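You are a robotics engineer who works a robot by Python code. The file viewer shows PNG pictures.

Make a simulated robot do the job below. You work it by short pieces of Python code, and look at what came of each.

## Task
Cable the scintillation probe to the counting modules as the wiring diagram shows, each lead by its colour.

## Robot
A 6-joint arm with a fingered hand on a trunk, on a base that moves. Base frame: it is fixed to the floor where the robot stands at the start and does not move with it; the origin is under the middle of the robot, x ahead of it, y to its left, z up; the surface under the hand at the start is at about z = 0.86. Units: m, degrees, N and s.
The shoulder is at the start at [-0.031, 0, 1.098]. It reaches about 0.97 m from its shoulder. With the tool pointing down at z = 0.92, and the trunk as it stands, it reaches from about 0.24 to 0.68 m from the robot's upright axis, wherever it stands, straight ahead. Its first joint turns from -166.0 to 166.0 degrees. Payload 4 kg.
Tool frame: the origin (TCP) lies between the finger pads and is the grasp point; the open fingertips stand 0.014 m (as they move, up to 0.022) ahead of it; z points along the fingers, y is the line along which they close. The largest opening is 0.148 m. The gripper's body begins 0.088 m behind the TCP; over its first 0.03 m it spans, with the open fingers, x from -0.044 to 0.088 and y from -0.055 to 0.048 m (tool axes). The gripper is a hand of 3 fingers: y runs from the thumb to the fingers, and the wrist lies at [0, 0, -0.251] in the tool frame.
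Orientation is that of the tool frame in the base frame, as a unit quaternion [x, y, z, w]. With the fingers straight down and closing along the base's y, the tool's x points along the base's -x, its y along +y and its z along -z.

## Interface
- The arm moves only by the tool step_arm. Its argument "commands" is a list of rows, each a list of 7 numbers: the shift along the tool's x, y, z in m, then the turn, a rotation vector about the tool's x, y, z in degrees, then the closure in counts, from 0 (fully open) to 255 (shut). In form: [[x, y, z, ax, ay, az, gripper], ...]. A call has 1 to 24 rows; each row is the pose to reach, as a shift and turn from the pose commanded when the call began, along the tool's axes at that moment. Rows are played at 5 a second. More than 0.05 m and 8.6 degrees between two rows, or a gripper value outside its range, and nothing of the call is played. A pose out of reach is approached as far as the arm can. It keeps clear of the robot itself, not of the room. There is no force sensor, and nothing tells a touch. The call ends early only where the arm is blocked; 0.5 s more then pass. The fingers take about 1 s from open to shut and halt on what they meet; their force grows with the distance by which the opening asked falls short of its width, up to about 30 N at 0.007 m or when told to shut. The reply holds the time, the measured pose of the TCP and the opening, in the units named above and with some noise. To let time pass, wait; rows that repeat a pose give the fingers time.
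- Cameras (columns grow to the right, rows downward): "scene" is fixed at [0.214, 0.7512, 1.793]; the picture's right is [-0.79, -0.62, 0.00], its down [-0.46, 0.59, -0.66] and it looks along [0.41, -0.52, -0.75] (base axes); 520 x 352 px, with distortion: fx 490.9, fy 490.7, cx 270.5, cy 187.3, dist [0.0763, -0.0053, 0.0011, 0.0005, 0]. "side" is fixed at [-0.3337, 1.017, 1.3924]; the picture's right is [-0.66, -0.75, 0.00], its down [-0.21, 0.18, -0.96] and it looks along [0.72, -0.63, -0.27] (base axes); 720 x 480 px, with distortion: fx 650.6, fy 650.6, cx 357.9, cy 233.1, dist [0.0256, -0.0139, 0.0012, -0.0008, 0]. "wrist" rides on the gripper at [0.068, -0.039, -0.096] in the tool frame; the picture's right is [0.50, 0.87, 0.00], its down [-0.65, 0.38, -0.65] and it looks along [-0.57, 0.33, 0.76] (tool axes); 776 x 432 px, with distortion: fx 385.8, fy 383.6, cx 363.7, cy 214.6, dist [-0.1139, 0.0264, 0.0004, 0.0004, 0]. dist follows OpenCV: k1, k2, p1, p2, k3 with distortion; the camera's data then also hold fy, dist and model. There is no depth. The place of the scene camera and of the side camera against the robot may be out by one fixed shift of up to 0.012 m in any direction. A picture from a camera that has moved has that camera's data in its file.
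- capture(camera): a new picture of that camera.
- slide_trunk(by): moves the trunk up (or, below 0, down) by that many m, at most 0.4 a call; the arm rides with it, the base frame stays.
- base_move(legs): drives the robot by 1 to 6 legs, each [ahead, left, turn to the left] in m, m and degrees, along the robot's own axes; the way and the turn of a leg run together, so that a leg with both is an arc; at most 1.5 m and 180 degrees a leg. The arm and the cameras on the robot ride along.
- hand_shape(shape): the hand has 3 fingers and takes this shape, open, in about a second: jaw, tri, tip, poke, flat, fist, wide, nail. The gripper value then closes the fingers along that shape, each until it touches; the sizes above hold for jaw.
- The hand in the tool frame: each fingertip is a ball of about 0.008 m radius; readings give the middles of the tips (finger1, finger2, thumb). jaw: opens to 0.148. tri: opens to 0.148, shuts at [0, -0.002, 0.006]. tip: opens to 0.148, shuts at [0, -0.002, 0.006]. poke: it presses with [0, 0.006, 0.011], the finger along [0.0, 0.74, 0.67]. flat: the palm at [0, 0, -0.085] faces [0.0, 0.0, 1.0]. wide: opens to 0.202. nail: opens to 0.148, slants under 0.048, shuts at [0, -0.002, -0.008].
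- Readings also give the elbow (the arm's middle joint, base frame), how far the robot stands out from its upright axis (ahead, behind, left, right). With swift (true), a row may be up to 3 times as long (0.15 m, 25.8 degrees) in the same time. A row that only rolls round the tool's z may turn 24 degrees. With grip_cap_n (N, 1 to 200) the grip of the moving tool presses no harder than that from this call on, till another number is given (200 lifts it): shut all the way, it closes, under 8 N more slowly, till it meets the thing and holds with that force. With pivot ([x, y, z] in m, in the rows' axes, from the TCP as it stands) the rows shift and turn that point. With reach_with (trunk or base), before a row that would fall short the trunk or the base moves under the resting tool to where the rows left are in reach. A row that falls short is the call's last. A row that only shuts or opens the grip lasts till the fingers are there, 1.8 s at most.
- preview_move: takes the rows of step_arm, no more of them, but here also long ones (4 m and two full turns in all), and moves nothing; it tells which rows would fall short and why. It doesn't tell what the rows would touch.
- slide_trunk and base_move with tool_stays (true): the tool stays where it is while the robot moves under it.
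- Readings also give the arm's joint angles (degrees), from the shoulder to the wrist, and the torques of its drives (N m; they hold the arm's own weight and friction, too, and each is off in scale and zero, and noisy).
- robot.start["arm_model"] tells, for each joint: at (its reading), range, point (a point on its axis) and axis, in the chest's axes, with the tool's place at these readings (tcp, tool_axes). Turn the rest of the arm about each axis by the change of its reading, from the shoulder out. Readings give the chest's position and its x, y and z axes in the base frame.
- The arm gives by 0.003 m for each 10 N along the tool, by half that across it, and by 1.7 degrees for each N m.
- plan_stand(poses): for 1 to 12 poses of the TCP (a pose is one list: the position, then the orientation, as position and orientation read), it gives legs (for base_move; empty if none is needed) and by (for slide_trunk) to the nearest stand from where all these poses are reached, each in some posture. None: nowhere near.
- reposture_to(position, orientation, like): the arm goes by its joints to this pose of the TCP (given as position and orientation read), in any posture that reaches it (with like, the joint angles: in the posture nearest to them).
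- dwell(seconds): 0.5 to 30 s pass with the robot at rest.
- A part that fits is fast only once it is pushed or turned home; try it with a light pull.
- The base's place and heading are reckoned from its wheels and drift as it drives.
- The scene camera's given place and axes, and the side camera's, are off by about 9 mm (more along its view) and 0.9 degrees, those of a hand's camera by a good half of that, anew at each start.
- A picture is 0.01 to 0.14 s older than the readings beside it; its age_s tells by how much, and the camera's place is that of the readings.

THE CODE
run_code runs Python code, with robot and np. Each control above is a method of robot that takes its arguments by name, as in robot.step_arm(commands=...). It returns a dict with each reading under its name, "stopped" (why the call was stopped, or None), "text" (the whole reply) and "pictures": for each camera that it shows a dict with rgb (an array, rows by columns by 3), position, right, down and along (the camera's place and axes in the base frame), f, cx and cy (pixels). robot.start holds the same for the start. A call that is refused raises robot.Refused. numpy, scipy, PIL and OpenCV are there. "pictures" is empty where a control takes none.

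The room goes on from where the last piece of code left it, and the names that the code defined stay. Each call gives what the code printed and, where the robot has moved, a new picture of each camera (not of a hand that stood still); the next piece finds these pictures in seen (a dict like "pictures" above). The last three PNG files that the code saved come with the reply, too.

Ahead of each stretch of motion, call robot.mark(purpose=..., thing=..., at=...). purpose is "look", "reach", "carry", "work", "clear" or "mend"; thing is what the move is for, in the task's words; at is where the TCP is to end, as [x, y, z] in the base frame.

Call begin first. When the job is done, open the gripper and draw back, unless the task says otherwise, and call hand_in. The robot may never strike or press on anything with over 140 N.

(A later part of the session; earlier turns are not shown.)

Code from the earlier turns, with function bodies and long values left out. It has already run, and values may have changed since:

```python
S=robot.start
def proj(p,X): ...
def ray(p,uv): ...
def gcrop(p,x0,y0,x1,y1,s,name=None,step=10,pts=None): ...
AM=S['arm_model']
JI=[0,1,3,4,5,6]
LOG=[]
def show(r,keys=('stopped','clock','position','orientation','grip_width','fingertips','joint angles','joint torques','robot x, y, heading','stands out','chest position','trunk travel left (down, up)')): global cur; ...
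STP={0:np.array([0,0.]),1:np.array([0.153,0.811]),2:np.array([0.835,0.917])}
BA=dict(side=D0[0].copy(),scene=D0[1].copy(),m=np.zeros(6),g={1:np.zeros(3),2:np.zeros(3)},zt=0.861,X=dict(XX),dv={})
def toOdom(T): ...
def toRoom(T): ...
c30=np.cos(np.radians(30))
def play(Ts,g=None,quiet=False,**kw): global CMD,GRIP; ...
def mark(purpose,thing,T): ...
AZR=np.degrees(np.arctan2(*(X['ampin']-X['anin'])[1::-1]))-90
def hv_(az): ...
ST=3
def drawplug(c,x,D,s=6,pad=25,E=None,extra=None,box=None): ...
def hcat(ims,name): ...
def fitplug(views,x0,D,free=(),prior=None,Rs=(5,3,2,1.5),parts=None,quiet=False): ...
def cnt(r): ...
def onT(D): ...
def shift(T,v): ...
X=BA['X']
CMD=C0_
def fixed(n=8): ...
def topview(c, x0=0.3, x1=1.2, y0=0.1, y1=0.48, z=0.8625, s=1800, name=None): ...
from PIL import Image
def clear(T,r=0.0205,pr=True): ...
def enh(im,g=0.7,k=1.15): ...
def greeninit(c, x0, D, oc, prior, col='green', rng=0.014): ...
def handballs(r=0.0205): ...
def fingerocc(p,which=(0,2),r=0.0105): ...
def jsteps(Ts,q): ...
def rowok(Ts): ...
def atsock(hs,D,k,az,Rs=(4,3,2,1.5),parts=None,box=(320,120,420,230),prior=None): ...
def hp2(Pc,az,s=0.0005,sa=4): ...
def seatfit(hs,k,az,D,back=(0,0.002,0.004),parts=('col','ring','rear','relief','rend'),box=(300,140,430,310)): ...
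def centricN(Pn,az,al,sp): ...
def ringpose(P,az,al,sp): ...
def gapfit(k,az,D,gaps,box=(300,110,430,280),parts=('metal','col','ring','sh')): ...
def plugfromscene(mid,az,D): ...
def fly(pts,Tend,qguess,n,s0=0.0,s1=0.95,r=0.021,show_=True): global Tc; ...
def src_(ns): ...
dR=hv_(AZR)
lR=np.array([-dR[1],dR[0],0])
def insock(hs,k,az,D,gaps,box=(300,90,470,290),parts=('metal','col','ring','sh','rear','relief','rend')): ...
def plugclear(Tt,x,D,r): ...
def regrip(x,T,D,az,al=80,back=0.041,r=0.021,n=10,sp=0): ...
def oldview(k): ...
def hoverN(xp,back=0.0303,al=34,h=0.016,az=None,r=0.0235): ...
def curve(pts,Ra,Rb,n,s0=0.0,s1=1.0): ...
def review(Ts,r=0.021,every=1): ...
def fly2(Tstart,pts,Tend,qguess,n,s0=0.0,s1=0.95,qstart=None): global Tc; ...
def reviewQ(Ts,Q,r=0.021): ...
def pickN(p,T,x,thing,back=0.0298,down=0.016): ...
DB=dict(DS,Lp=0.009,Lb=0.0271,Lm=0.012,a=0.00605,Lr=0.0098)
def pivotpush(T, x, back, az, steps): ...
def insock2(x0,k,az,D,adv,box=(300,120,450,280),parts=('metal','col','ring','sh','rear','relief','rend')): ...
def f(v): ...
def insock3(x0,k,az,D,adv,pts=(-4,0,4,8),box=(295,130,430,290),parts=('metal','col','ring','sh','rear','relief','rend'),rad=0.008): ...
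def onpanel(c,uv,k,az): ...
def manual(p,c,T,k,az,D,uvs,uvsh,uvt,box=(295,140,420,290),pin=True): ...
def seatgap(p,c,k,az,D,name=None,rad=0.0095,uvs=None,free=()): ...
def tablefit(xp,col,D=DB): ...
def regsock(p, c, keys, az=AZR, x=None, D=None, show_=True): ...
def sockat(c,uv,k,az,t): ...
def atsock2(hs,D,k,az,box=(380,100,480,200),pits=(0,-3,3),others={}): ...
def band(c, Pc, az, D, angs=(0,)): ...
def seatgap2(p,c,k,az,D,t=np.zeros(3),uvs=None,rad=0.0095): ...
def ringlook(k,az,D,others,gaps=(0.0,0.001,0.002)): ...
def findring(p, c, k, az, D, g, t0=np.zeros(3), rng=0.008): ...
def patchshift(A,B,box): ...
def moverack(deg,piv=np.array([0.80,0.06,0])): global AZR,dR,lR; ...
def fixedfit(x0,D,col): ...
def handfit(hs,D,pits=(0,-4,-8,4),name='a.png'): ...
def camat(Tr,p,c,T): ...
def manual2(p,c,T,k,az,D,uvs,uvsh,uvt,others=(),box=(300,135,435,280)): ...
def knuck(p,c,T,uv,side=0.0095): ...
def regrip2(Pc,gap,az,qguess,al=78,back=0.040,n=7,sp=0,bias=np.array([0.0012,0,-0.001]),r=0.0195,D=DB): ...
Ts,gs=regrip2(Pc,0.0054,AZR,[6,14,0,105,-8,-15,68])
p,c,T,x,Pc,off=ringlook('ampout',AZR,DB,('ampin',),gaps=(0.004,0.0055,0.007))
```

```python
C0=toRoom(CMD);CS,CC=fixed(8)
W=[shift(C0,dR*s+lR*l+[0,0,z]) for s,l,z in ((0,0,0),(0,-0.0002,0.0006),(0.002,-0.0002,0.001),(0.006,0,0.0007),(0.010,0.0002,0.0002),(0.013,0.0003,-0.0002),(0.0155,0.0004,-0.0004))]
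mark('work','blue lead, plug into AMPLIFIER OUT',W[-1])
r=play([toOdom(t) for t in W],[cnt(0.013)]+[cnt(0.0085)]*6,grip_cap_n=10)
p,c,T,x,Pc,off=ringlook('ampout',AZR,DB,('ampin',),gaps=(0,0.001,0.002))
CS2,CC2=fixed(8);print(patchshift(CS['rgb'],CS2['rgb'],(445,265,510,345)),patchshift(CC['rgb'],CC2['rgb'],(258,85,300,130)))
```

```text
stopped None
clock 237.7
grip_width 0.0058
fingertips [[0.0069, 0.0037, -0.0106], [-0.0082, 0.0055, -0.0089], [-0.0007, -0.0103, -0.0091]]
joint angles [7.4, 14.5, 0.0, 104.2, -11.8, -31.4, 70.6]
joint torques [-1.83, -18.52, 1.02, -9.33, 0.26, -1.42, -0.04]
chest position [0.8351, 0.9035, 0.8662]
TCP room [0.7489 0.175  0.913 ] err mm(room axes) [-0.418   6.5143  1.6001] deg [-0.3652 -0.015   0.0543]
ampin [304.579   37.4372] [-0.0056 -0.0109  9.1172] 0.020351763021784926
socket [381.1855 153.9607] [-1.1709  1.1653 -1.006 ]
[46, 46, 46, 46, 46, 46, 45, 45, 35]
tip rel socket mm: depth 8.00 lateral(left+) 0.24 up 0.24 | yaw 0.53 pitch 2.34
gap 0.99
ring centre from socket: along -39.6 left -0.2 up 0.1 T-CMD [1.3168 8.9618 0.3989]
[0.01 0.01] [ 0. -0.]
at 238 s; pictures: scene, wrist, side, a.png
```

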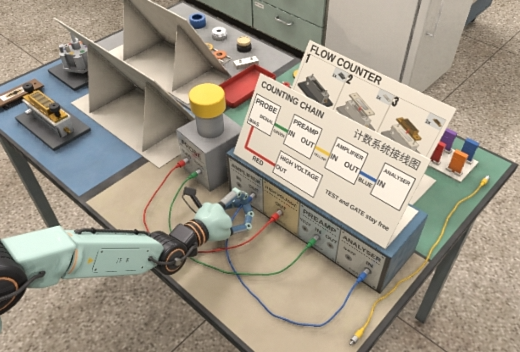

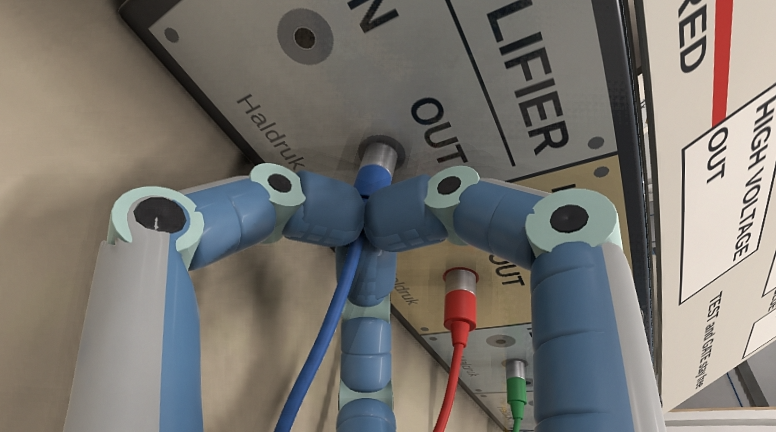

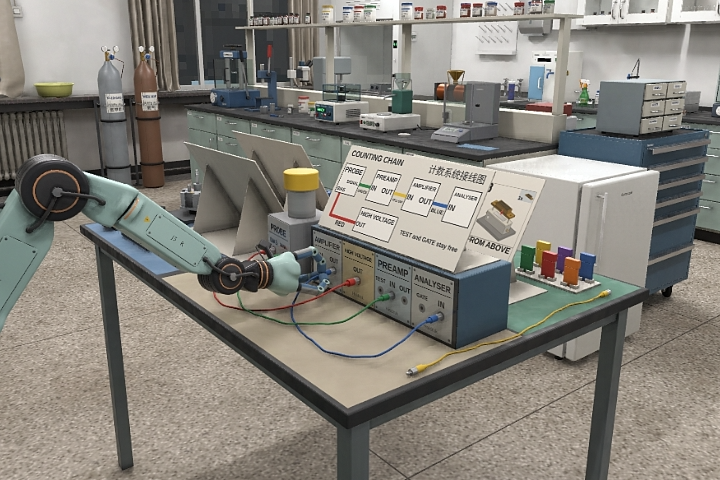

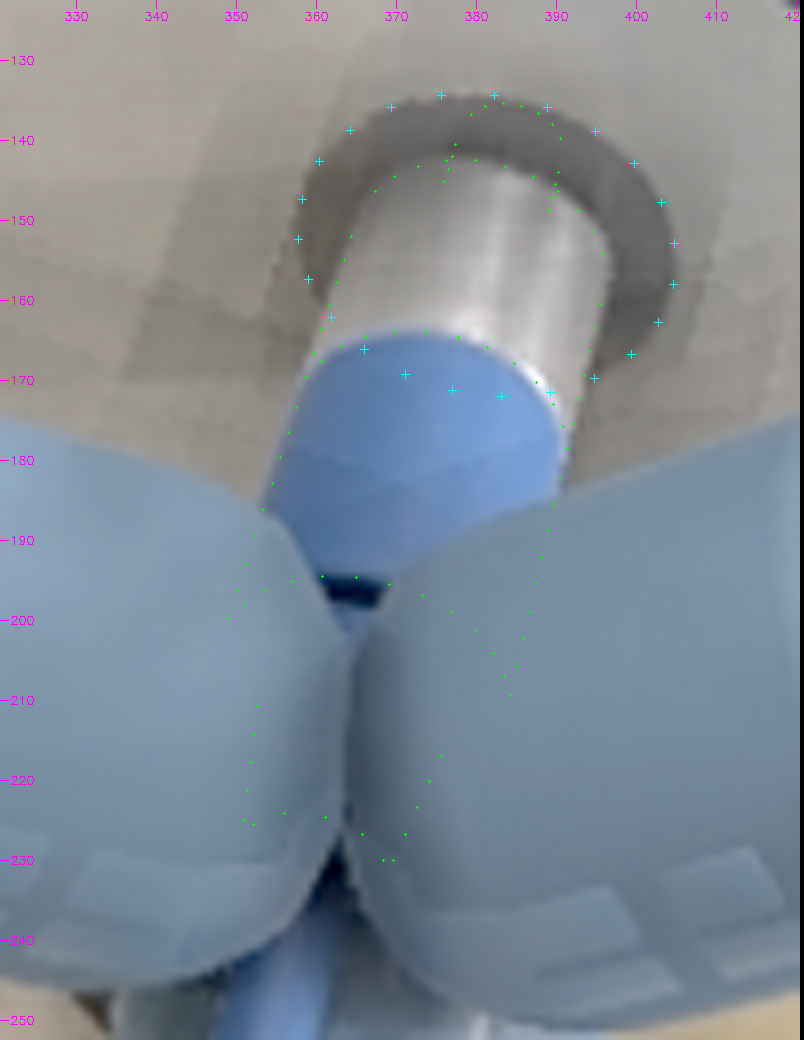

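```python
C0=toRoom(CMD)
r=play([toOdom(shift(C0,dR*0.003+[0,0,0.0012]))])
p,c,T,x,Pc,off=ringlook('ampout',AZR,DB,('ampin',),gaps=(0,0.001))
CS2,CC2=fixed(8);print(patchshift(CS['rgb'],CS2['rgb'],(445,265,510,345)),patchshift(CC['rgb'],CC2['rgb'],(258,85,300,130)))
P_,uv=findring(p,c,'prein',AZR,DB,0.0005,Pc-X['ampout']);print(uv)
i1=seatgap2(p,c,'prein',AZR,DB,Pc-X['ampout'],uvs=uv,rad=0.008);Image.fromarray(i1).save('b.png')
```

```text
stopped None
clock 238.4
grip_width 0.0062
fingertips [[0.0065, 0.0049, -0.0109], [-0.0082, 0.0055, -0.0089], [-0.0007, -0.0103, -0.0091]]
joint angles [7.3, 14.8, 0.0, 103.6, -11.7, -31.0, 70.6]
joint torques [-1.0, -17.6, 1.04, -9.76, 0.31, -1.42, 0.0]
chest position [0.8351, 0.9035, 0.8662]
TCP room [0.7492 0.1732 0.9133] err mm(room axes) [0.0187 7.7236 0.7001] deg [-0.2422  0.0115  0.1514]
ampin [302.9273  38.7058] [0.0108 0.0122 8.8916] 0.015500101384318675
socket [379.3226 155.634 ] [-2.1232 -1.6619 -1.1868]
[46, 46, 46, 46, 45, 45]
tip rel socket mm: depth 8.33 lateral(left+) 0.25 up 0.31 | yaw 0.62 pitch 1.91
gap 0.67
ring centre from socket: along -39.8 left -0.2 up 1.3 T-CMD [0.9914 9.2407 0.1314]
[-0.27  0.08] [ 0.68 -0.44]
[513.152  366.0162]
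prein gaps [-0.04  0.32  0.18] view 67 [-0.3  0.1] ring res 0.03
at 238 s; pictures: scene, wrist, side, a.png, b.png
```

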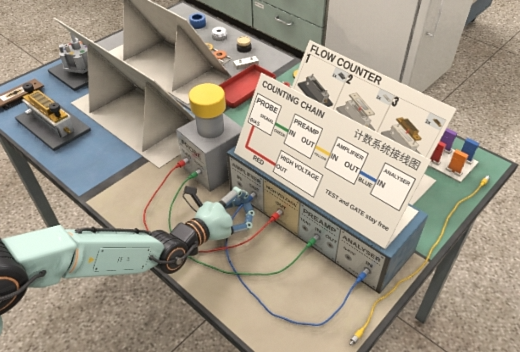

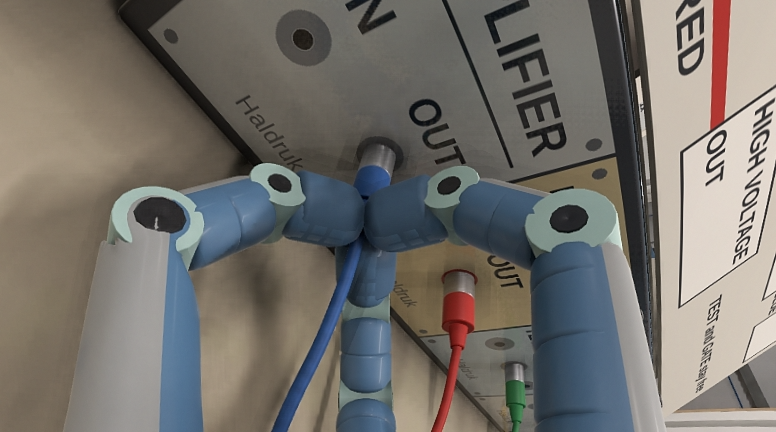

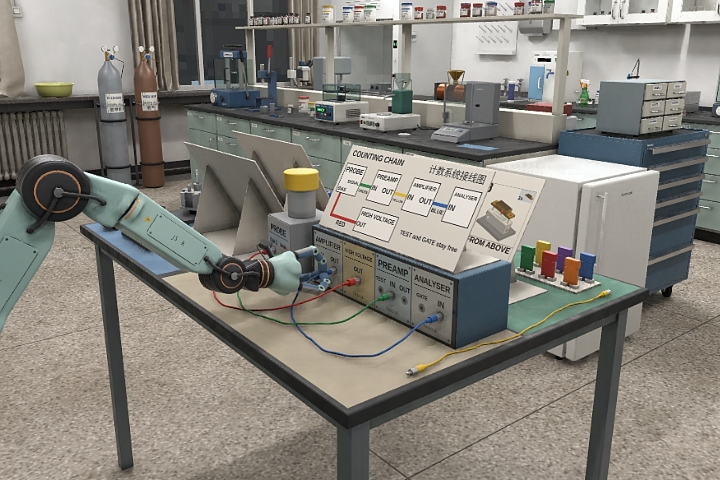

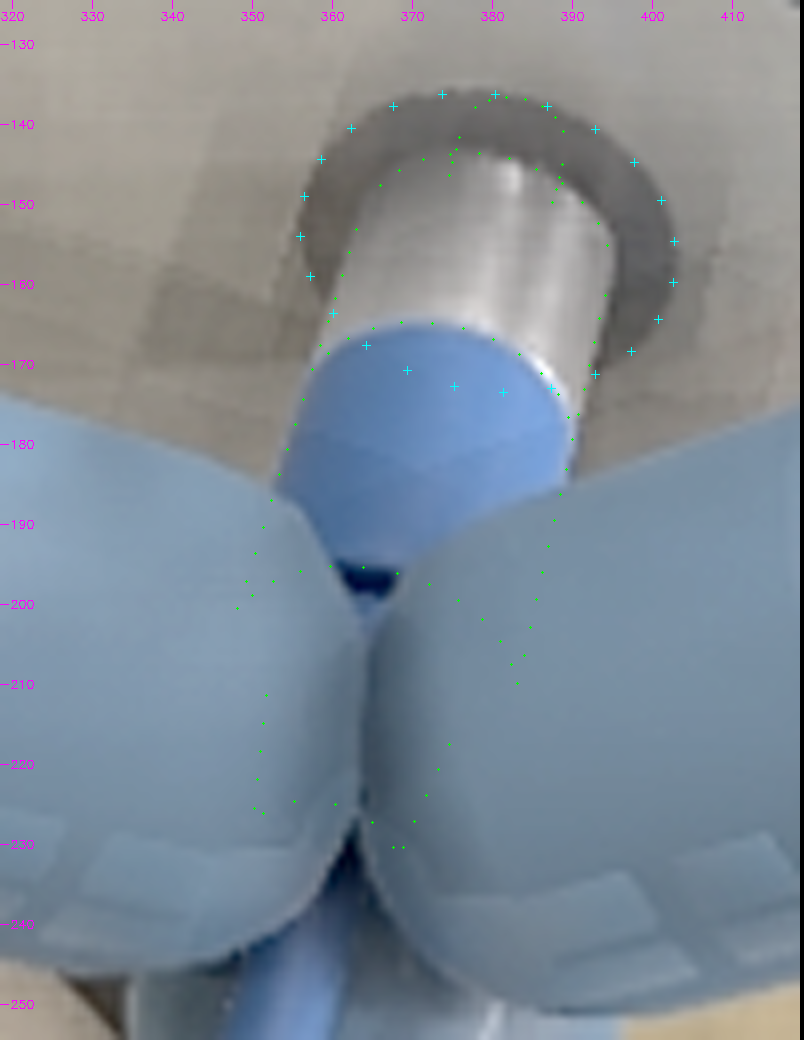

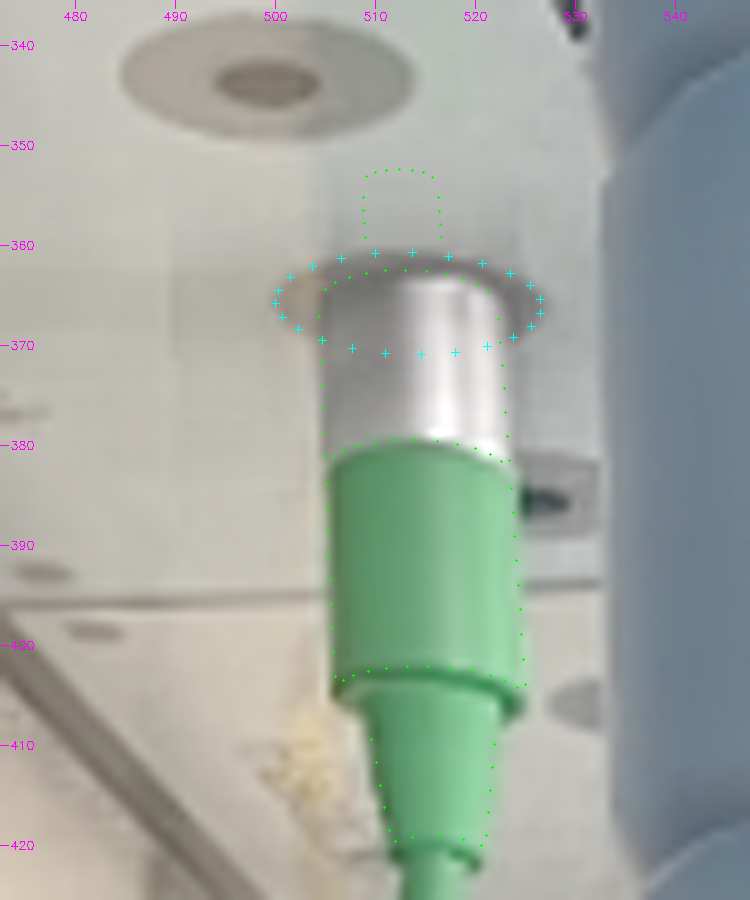

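```python
C0=toRoom(CMD);CS,CC=CS2,CC2
r=play([toOdom(shift(C0,dR*0.001+[0,0,0.0018]))])
p,c,T,x,Pc,off=ringlook('ampout',AZR,DB,('ampin',),gaps=(0,0.001))
CS2,CC2=fixed(8);print(patchshift(CS['rgb'],CS2['rgb'],(445,265,510,345)),patchshift(CC['rgb'],CC2['rgb'],(258,85,300,130)))
```

```text
stopped None
clock 238.8
grip_width 0.0059
fingertips [[0.0065, 0.0049, -0.0109], [-0.0094, 0.0056, -0.0094], [-0.0007, -0.0103, -0.0091]]
joint angles [7.2, 14.8, 0.0, 103.4, -11.8, -30.7, 70.7]
joint torques [-1.53, -19.32, 0.9, -10.36, 0.29, -1.65, 0.03]
chest position [0.8351, 0.9035, 0.8662]
TCP room [0.7489 0.1724 0.9155] err mm(room axes) [-0.2915  7.9028  1.1001] deg [-0.3234 -0.1275  0.162 ]
ampin [299.5219  40.8419] [0.017  0.0538 8.709 ] 0.024656250933440087
socket [376.4772 157.7953] [-1.0232 -4.0242 -0.6275]
[43, 43, 43, 42, 42, 42]
tip rel socket mm: depth 8.63 lateral(left+) 0.24 up 0.21 | yaw 0.58 pitch 0.64
gap 0.37
ring centre from socket: along -39.4 left -0.4 up 2.3 T-CMD [2.1457 7.2467 0.1008]
[-0.01 -0.01] [ 0.07 -0.06]
at 239 s; pictures: scene, wrist, side, a.png
```

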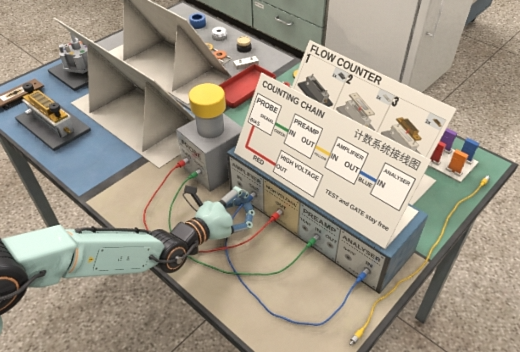

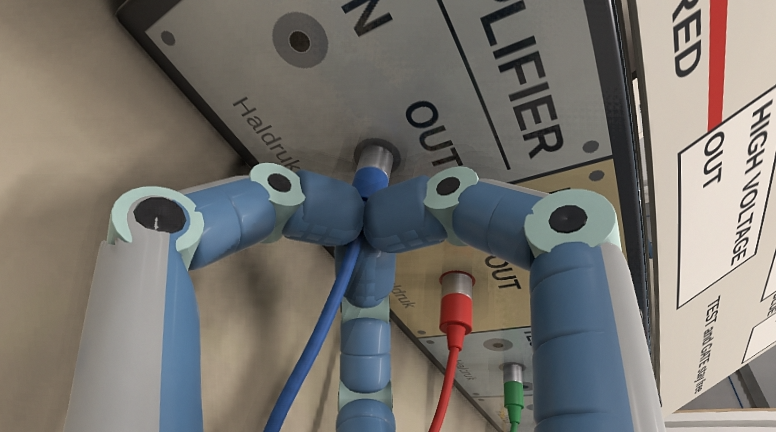

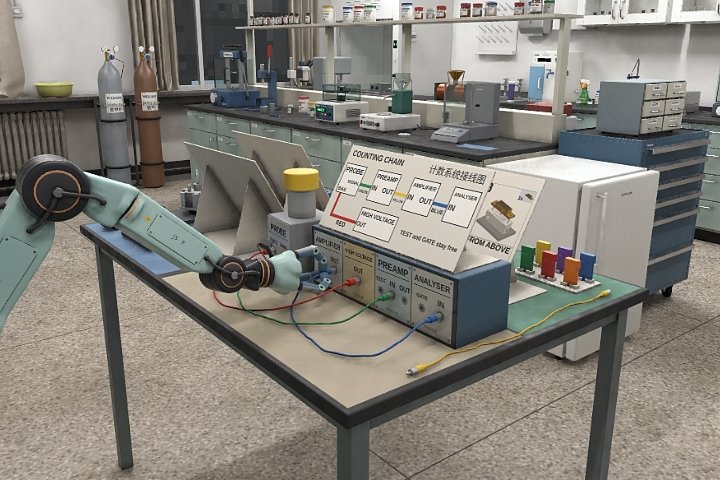

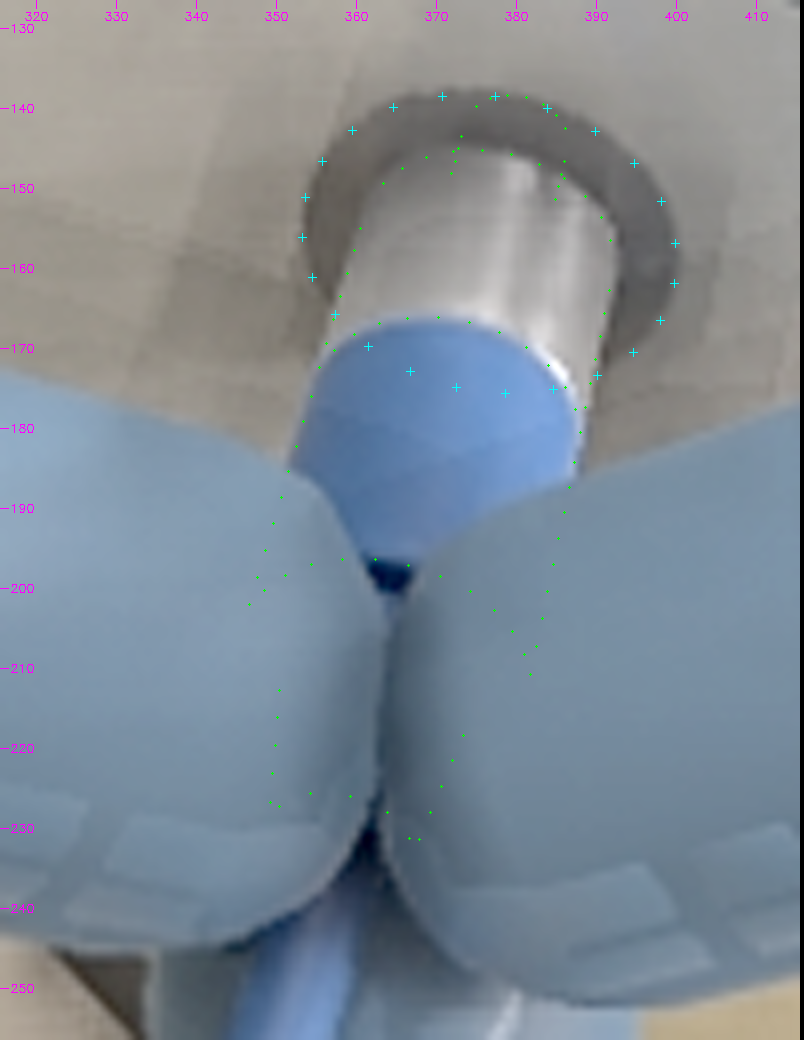

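```python
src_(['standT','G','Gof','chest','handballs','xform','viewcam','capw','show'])
print({k:cur[k] for k in ('trunk travel left (down, up)','robot x, y, heading','stands out','chest position','chest axes','elbow')})
print(STP,ST,BA.keys())
for L_ in LOG[:8]: print({k:L_.get(k) for k in ('trunk travel left (down, up)','robot x, y, heading','chest position','chest axes')})
im=topview(CC2,x0=0.28,x1=0.85,y0=0.1,y1=0.48,s=2500,name='t.png');gcrop(CS2,330,280,520,420,8,'b.png',step=20);
```

```text
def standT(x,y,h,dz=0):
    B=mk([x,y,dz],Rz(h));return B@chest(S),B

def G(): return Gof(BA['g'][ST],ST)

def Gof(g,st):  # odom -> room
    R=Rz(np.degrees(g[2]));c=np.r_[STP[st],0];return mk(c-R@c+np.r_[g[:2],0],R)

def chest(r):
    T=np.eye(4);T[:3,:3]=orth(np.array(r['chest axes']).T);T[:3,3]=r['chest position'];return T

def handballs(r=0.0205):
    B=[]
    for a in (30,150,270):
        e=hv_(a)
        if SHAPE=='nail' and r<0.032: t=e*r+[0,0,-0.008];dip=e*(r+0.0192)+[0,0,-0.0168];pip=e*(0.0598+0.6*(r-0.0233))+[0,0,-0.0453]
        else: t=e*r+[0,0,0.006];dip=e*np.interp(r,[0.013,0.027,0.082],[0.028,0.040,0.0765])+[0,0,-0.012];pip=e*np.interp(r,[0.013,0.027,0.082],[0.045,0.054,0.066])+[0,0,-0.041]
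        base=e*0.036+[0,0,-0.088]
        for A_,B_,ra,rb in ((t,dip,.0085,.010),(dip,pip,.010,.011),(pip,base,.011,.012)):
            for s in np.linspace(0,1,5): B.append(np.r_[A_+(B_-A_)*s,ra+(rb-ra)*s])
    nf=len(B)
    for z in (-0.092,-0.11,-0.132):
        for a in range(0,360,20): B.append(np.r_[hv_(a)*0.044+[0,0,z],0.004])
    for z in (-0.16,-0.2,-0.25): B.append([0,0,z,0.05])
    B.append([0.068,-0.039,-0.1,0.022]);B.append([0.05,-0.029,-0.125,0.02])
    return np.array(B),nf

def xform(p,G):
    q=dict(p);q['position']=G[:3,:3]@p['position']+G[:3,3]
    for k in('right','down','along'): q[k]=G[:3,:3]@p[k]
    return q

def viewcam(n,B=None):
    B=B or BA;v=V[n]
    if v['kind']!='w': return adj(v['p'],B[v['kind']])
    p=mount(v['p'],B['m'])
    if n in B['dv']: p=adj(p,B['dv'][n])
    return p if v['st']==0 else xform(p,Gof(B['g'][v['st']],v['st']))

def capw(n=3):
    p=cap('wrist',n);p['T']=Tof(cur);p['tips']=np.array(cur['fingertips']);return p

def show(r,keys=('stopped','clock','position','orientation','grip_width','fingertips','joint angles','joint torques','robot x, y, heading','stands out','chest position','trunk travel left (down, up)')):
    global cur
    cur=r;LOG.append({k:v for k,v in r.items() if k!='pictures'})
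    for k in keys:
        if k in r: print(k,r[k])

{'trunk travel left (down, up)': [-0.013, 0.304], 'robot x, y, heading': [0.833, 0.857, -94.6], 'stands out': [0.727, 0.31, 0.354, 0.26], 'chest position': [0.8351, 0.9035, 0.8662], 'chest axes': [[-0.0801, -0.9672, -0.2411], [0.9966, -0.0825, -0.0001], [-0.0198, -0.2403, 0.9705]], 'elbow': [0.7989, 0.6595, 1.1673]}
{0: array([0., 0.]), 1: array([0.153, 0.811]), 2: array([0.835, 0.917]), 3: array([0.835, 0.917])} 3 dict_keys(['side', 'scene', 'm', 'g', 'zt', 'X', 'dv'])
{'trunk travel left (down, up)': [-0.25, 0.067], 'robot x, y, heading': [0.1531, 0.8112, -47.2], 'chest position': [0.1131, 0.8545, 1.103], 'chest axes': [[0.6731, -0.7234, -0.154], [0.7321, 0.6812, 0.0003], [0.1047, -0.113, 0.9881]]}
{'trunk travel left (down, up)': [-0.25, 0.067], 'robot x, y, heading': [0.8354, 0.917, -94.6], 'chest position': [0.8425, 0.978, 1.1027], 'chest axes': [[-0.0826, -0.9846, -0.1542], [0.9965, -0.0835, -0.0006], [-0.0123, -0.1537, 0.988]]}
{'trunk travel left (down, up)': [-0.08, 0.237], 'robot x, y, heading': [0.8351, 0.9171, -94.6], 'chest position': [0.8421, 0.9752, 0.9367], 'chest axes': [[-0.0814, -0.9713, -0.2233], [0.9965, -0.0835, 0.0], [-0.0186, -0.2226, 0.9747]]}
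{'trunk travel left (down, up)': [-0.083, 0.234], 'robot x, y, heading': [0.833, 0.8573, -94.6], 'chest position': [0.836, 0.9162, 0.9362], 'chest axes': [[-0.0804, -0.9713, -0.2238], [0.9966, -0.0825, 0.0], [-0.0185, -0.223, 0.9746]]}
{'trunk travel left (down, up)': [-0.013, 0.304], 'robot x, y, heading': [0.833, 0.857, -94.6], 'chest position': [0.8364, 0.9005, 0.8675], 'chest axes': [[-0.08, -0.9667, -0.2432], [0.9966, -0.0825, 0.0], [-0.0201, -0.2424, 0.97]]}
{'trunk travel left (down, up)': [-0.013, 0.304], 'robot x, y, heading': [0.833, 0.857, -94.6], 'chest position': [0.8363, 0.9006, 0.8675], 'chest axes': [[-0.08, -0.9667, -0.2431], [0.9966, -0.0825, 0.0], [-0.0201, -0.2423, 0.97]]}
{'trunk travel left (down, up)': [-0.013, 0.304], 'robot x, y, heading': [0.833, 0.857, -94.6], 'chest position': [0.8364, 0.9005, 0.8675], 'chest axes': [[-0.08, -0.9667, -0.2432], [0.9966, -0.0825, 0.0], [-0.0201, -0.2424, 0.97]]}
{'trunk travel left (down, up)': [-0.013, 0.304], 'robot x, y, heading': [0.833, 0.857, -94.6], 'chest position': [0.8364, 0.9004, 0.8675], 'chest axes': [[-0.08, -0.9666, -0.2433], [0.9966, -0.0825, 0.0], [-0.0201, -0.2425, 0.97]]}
at 239 s; pictures: t.png, b.png
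```

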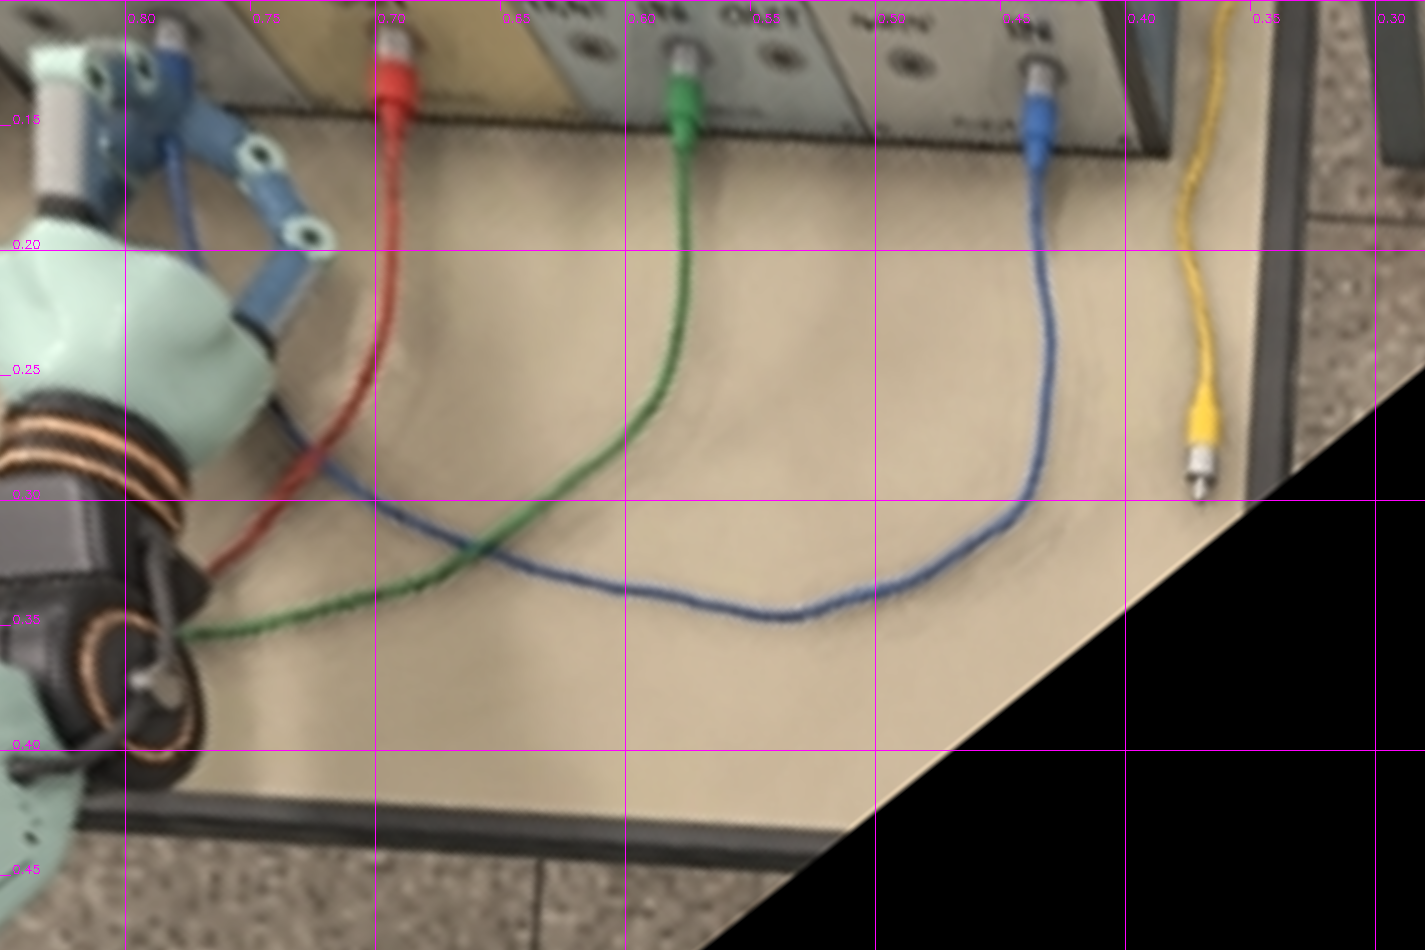

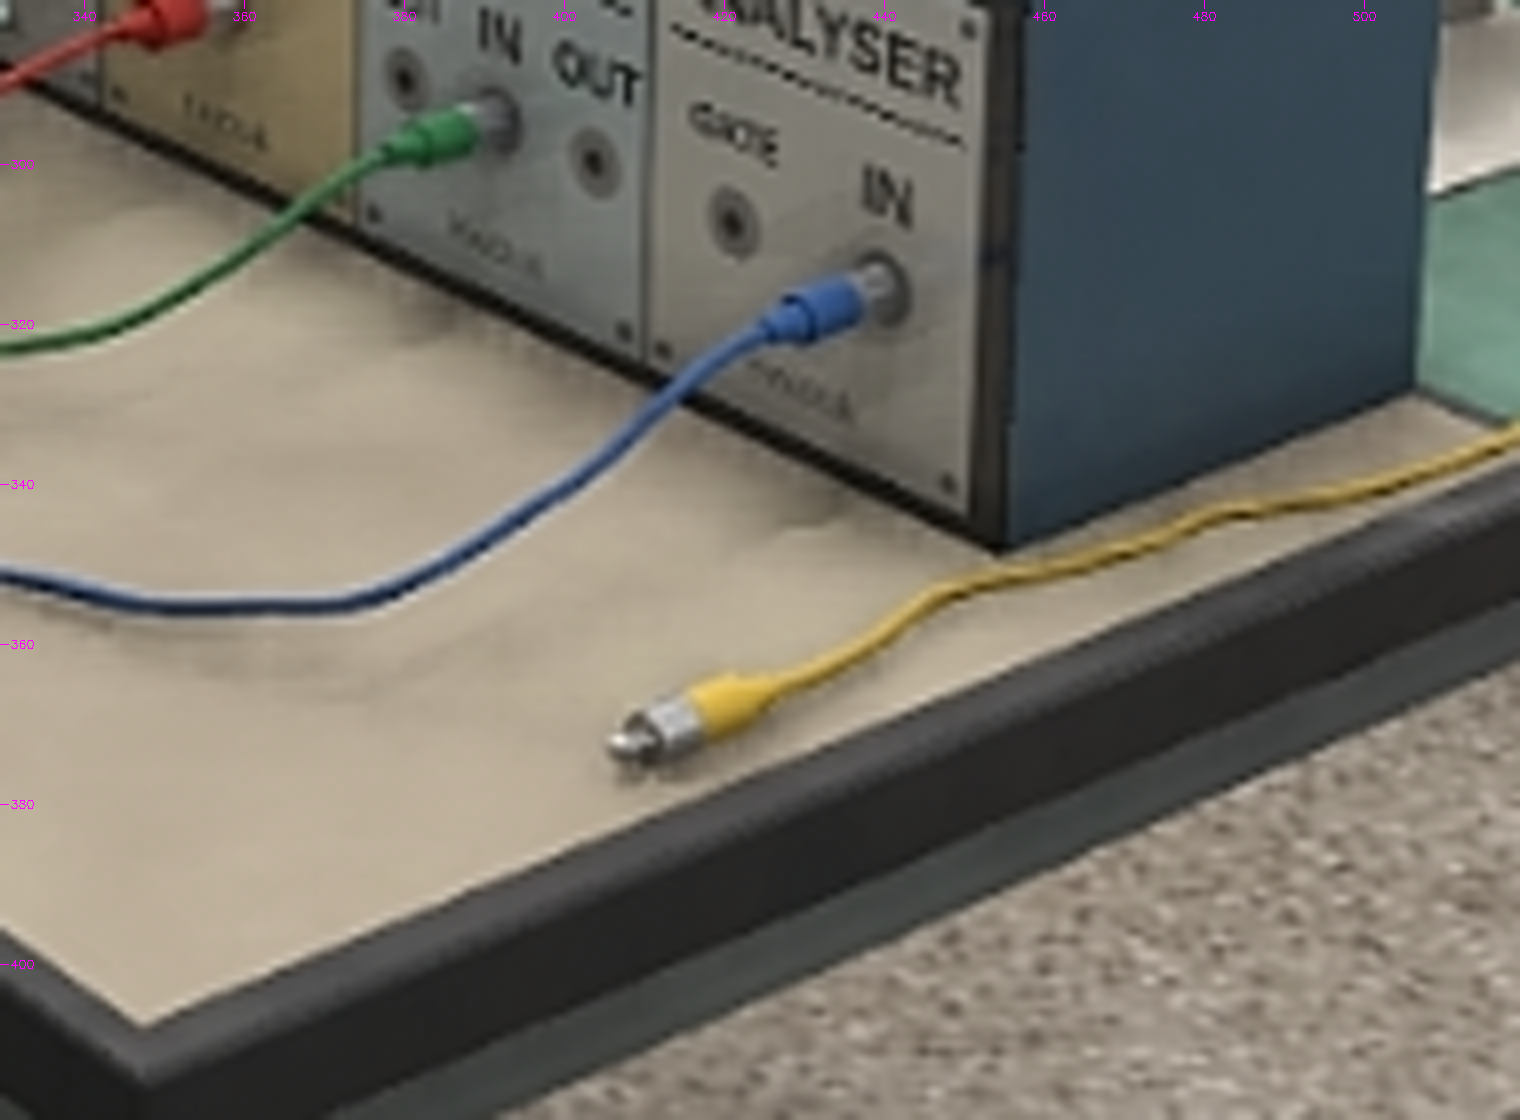

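```python
print(S['stands out'],AM if len(str(AM))<2500 else '')
none=lambda q:np.zeros(len(q),bool)
xy,_,E=fitplug([(CC2,none),(CS2,none)],plugfromscene((0.3695,0.280),87,DB),DB,prior=onT(DB),Rs=(2,1.5,1))
for k in ('w137','w139'):
    p_,c_,T_=oldview(k);oc=fingerocc(p_);x0=greeninit(c_,xy,DB,oc,None,col='yellow',rng=0.008);fitplug([(c_,oc)],x0,DB,prior=onT(DB),Rs=(4,3,2,1.5))
hcat([drawplug(CC2,xy,DB,12,pad=10),drawplug(CS2,xy,DB,12,pad=10)],'a.png')
BLUE=np.array([[0.4235,0.198,0.914],[0.4245,0.225,0.909],[0.424,0.25,0.899],[0.427,0.28,0.887],[0.437,0.307,0.877],[0.48,0.337,0.868],[0.535,0.348,0.863],[0.62,0.336,0.863]])
def dens(P,n=6): return np.vstack([np.linspace(a,b,n,endpoint=False) for a,b in zip(P[:-1],P[1:])]+[P[-1:]])
def leadclear(Tt,r,Ld):
    B,nf=handballs(r);P=B[:,:3]@Tt[:3,:3].T+Tt[:3,3];return (np.linalg.norm(P[:,None]-dens(Ld)[None],axis=2).min(1)-B[:,3]-0.0025).min()
hcat([gcrop(CC2,260,250,400,350,6,pts=proj(CC2,BLUE)),gcrop(CS2,320,290,460,390,6,pts=proj(CS2,BLUE))],'b.png')
for az in (87,82,77,72):
    for al in (34,30,26,22):
        Tq=hoverN(xy,al=al,h=0.0,az=az);o=clear(Tq,0.0235,False);o2=clear(shift(Tq,[0,0,0.016]),0.0235,False)
        print(az,al,'rack',o['rack'],'card',o['card'],'blue plug',o['bluenear'],o2['bluenear'],'lead %.1f %.1f'%(leadclear(Tq,0.0235,BLUE)*1e3,leadclear(shift(Tq,[0,0,0.016]),0.0235,BLUE)*1e3))
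```

```text
[0.492, 0.293, 0.354, 0.26] {'at': [-15.3, 1.74, 0.0, 84.06, -2.34, 85.62, -74.71], 'range': [[-164.0, 164.0], [-84.0, 118.0], [0.0, 0.0], [2.0, 147.0], [-164.0, 164.0], [-115.0, 115.0], [-172.0, 172.0]], 'point': [[0.03, 0.0, -0.1675], [0.03, 0.0, 0.0], [0.0333, 0.0009, 0.1123], [0.0776, 0.013, 0.3731], [0.1813, 0.0414, 0.4191], [0.4074, 0.1032, 0.4363], [0.4182, 0.1032, 0.3672]], 'axis': [[0.0, 0.0, -1.0], [-0.2638, 0.9646, 0.0], [0.0, 0.0, 0.0], [-0.2638, 0.9646, 0.0], [0.962, 0.2631, 0.0733], [-0.2607, 0.9646, -0.0408], [0.1546, 0.0, -0.988]], 'slides': [False, False, False, False, False, False, False], 'tcp': [0.4461, 0.1032, 0.1887], 'tool_axes': [[-0.988, -0.0002, -0.1546], [-0.0002, 1.0, 0.0], [0.1546, 0.0, -0.988]]}
fit [0.3693 0.2936 0.866 ] [87.93  0.05] {} n 196 med 0.19 sd [0.14 0.15 0.15] [0.36 0.25]
init score 26.9
fit [0.3689 0.2935 0.8655] [87.45 -0.31] {} n 93 med 0.11 sd [0.2  0.09 0.22] [0.3  0.27]
init score 26.9
fit [0.3686 0.2938 0.8657] [86.7  -0.04] {} n 71 med 0.09 sd [0.23 0.1  0.25] [0.35 0.28]
87 34 rack (np.float64(38.9), np.float64(-17.5)) card (np.float64(74.7), np.float64(-9.5)) blue plug (np.float64(4.0), np.float64(15.2)) (np.float64(4.5), np.float64(26.2)) lead 1.6 -6.1
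87 30 rack (np.float64(43.4), np.float64(-8.8)) card (np.float64(75.2), np.float64(-5.6)) blue plug (np.float64(6.3), np.float64(18.0)) (np.float64(6.6), np.float64(29.5)) lead -0.4 -7.0
87 26 rack (np.float64(48.2), np.float64(0.7)) card (np.float64(76.5), np.float64(1.1)) blue plug (np.float64(8.9), np.float64(20.4)) (np.float64(9.0), np.float64(32.8)) lead -1.7 -6.7
87 22 rack (np.float64(53.1), np.float64(10.6)) card (np.float64(78.5), np.float64(9.8)) blue plug (np.float64(11.5), np.float64(23.6)) (np.float64(11.6), np.float64(36.4)) lead -2.5 -5.7
82 34 rack (np.float64(36.4), np.float64(-12.9)) card (np.float64(73.6), np.float64(-1.1)) blue plug (np.float64(4.6), np.float64(17.6)) (np.float64(2.8), np.float64(29.8)) lead 4.8 -2.7
82 30 rack (np.float64(40.9), np.float64(-5.6)) card (np.float64(74.0), np.float64(1.3)) blue plug (np.float64(5.2), np.float64(20.5)) (np.float64(4.5), np.float64(32.5)) lead 3.0 -3.6
82 26 rack (np.float64(45.6), np.float64(3.0)) card (np.float64(75.1), np.float64(6.3)) blue plug (np.float64(6.6), np.float64(23.9)) (np.float64(6.4), np.float64(35.2)) lead 1.9 -3.9
82 22 rack (np.float64(50.5), np.float64(12.2)) card (np.float64(76.9), np.float64(13.6)) blue plug (np.float64(8.7), np.float64(26.0)) (np.float64(8.2), np.float64(38.1)) lead 0.9 -3.7
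77 34 rack (np.float64(34.3), np.float64(-7.6)) card (np.float64(73.1), np.float64(7.4)) blue plug (np.float64(5.3), np.float64(21.2)) (np.float64(1.3), np.float64(33.2)) lead 8.5 1.0
77 30 rack (np.float64(38.7), np.float64(-1.6)) card (np.float64(73.3), np.float64(8.5)) blue plug (np.float64(5.1), np.float64(22.9)) (np.float64(2.3), np.float64(35.7)) lead 6.8 0.1
77 26 rack (np.float64(43.4), np.float64(5.9)) card (np.float64(74.1), np.float64(12.1)) blue plug (np.float64(5.9), np.float64(25.4)) (np.float64(3.6), np.float64(38.3)) lead 5.4 -0.6
77 22 rack (np.float64(48.2), np.float64(14.3)) card (np.float64(75.7), np.float64(17.9)) blue plug (np.float64(7.4), np.float64(28.5)) (np.float64(5.1), np.float64(40.5)) lead 4.3 -0.7
72 34 rack (np.float64(32.7), np.float64(-1.6)) card (np.float64(73.3), np.float64(15.9)) blue plug (np.float64(7.9), np.float64(25.4)) (np.float64(1.9), np.float64(36.1)) lead 12.6 5.2
72 30 rack (np.float64(37.0), np.float64(3.1)) card (np.float64(73.1), np.float64(15.9)) blue plug (np.float64(7.1), np.float64(26.2)) (np.float64(2.3), np.float64(38.0)) lead 10.8 4.1
72 26 rack (np.float64(41.5), np.float64(9.4)) card (np.float64(73.7), np.float64(18.2)) blue plug (np.float64(7.0), np.float64(27.6)) (np.float64(2.9), np.float64(40.1)) lead 9.2 3.2
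72 22 rack (np.float64(46.3), np.float64(16.8)) card (np.float64(74.9), np.float64(22.6)) blue plug (np.float64(7.3), np.float64(29.7)) (np.float64(3.8), np.float64(42.5)) lead 7.9 2.8
at 239 s; pictures: a.png, b.png
```

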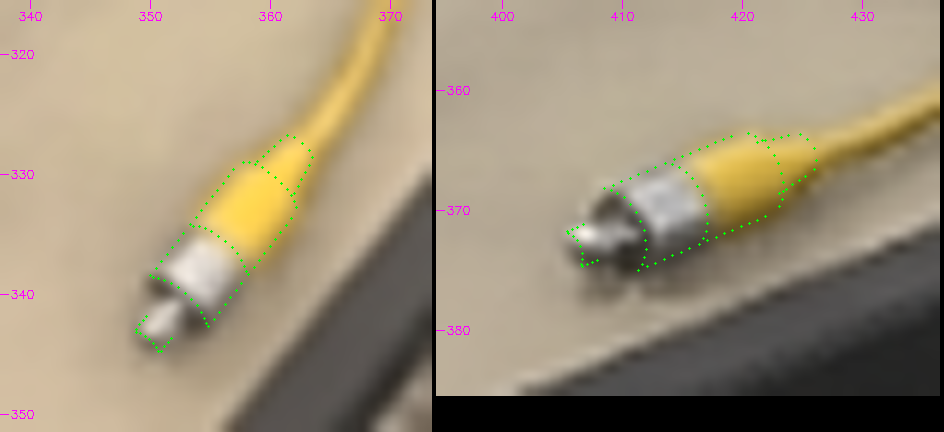

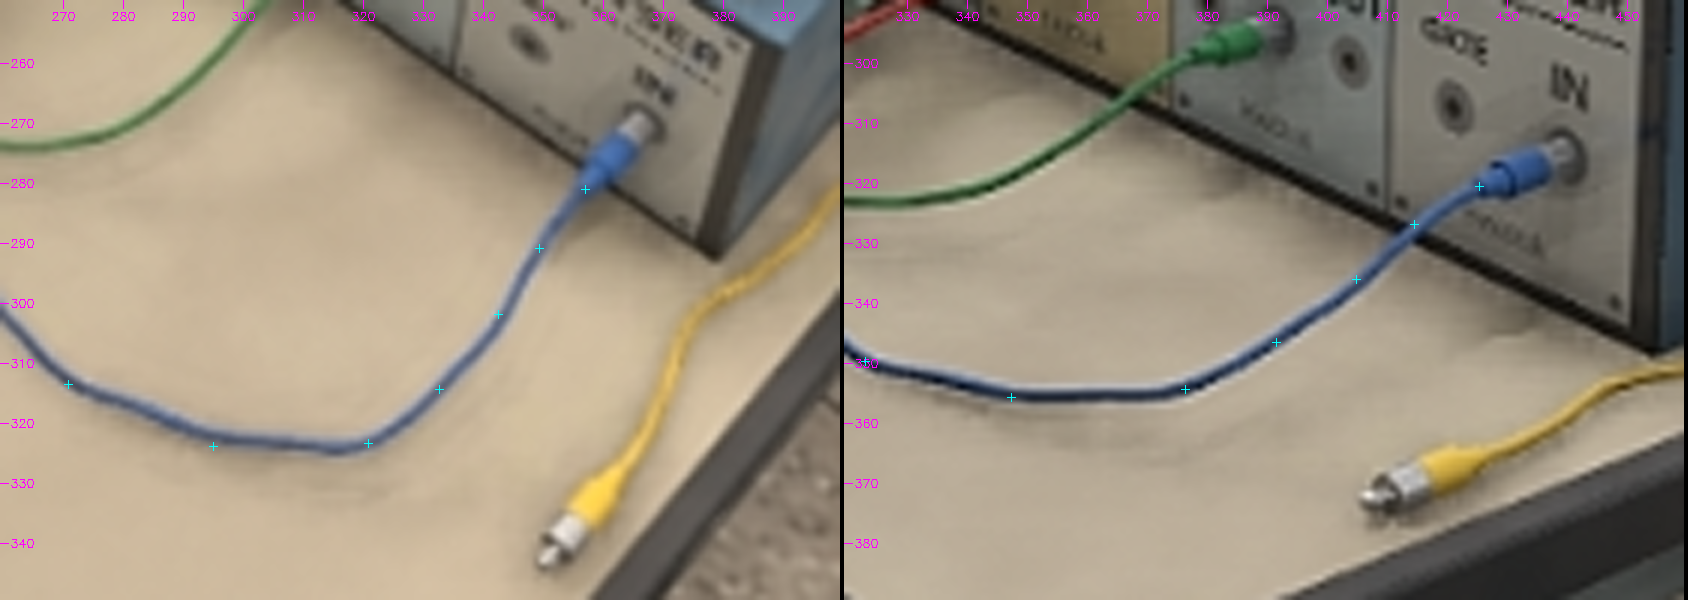

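```python
hcat([gcrop(CC2,350,90,470,270,5),gcrop(CS2,430,160,560,290,6)],'a.png')
hcat([gcrop(CC2,130,180,260,290,6),gcrop(CS2,170,220,320,320,6)],'b.png')
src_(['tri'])
```

```text
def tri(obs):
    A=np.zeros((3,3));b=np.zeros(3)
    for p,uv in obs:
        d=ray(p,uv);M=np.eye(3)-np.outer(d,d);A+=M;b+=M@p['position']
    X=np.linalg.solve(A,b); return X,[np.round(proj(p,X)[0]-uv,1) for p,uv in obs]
at 239 s; pictures: a.png, b.png
```

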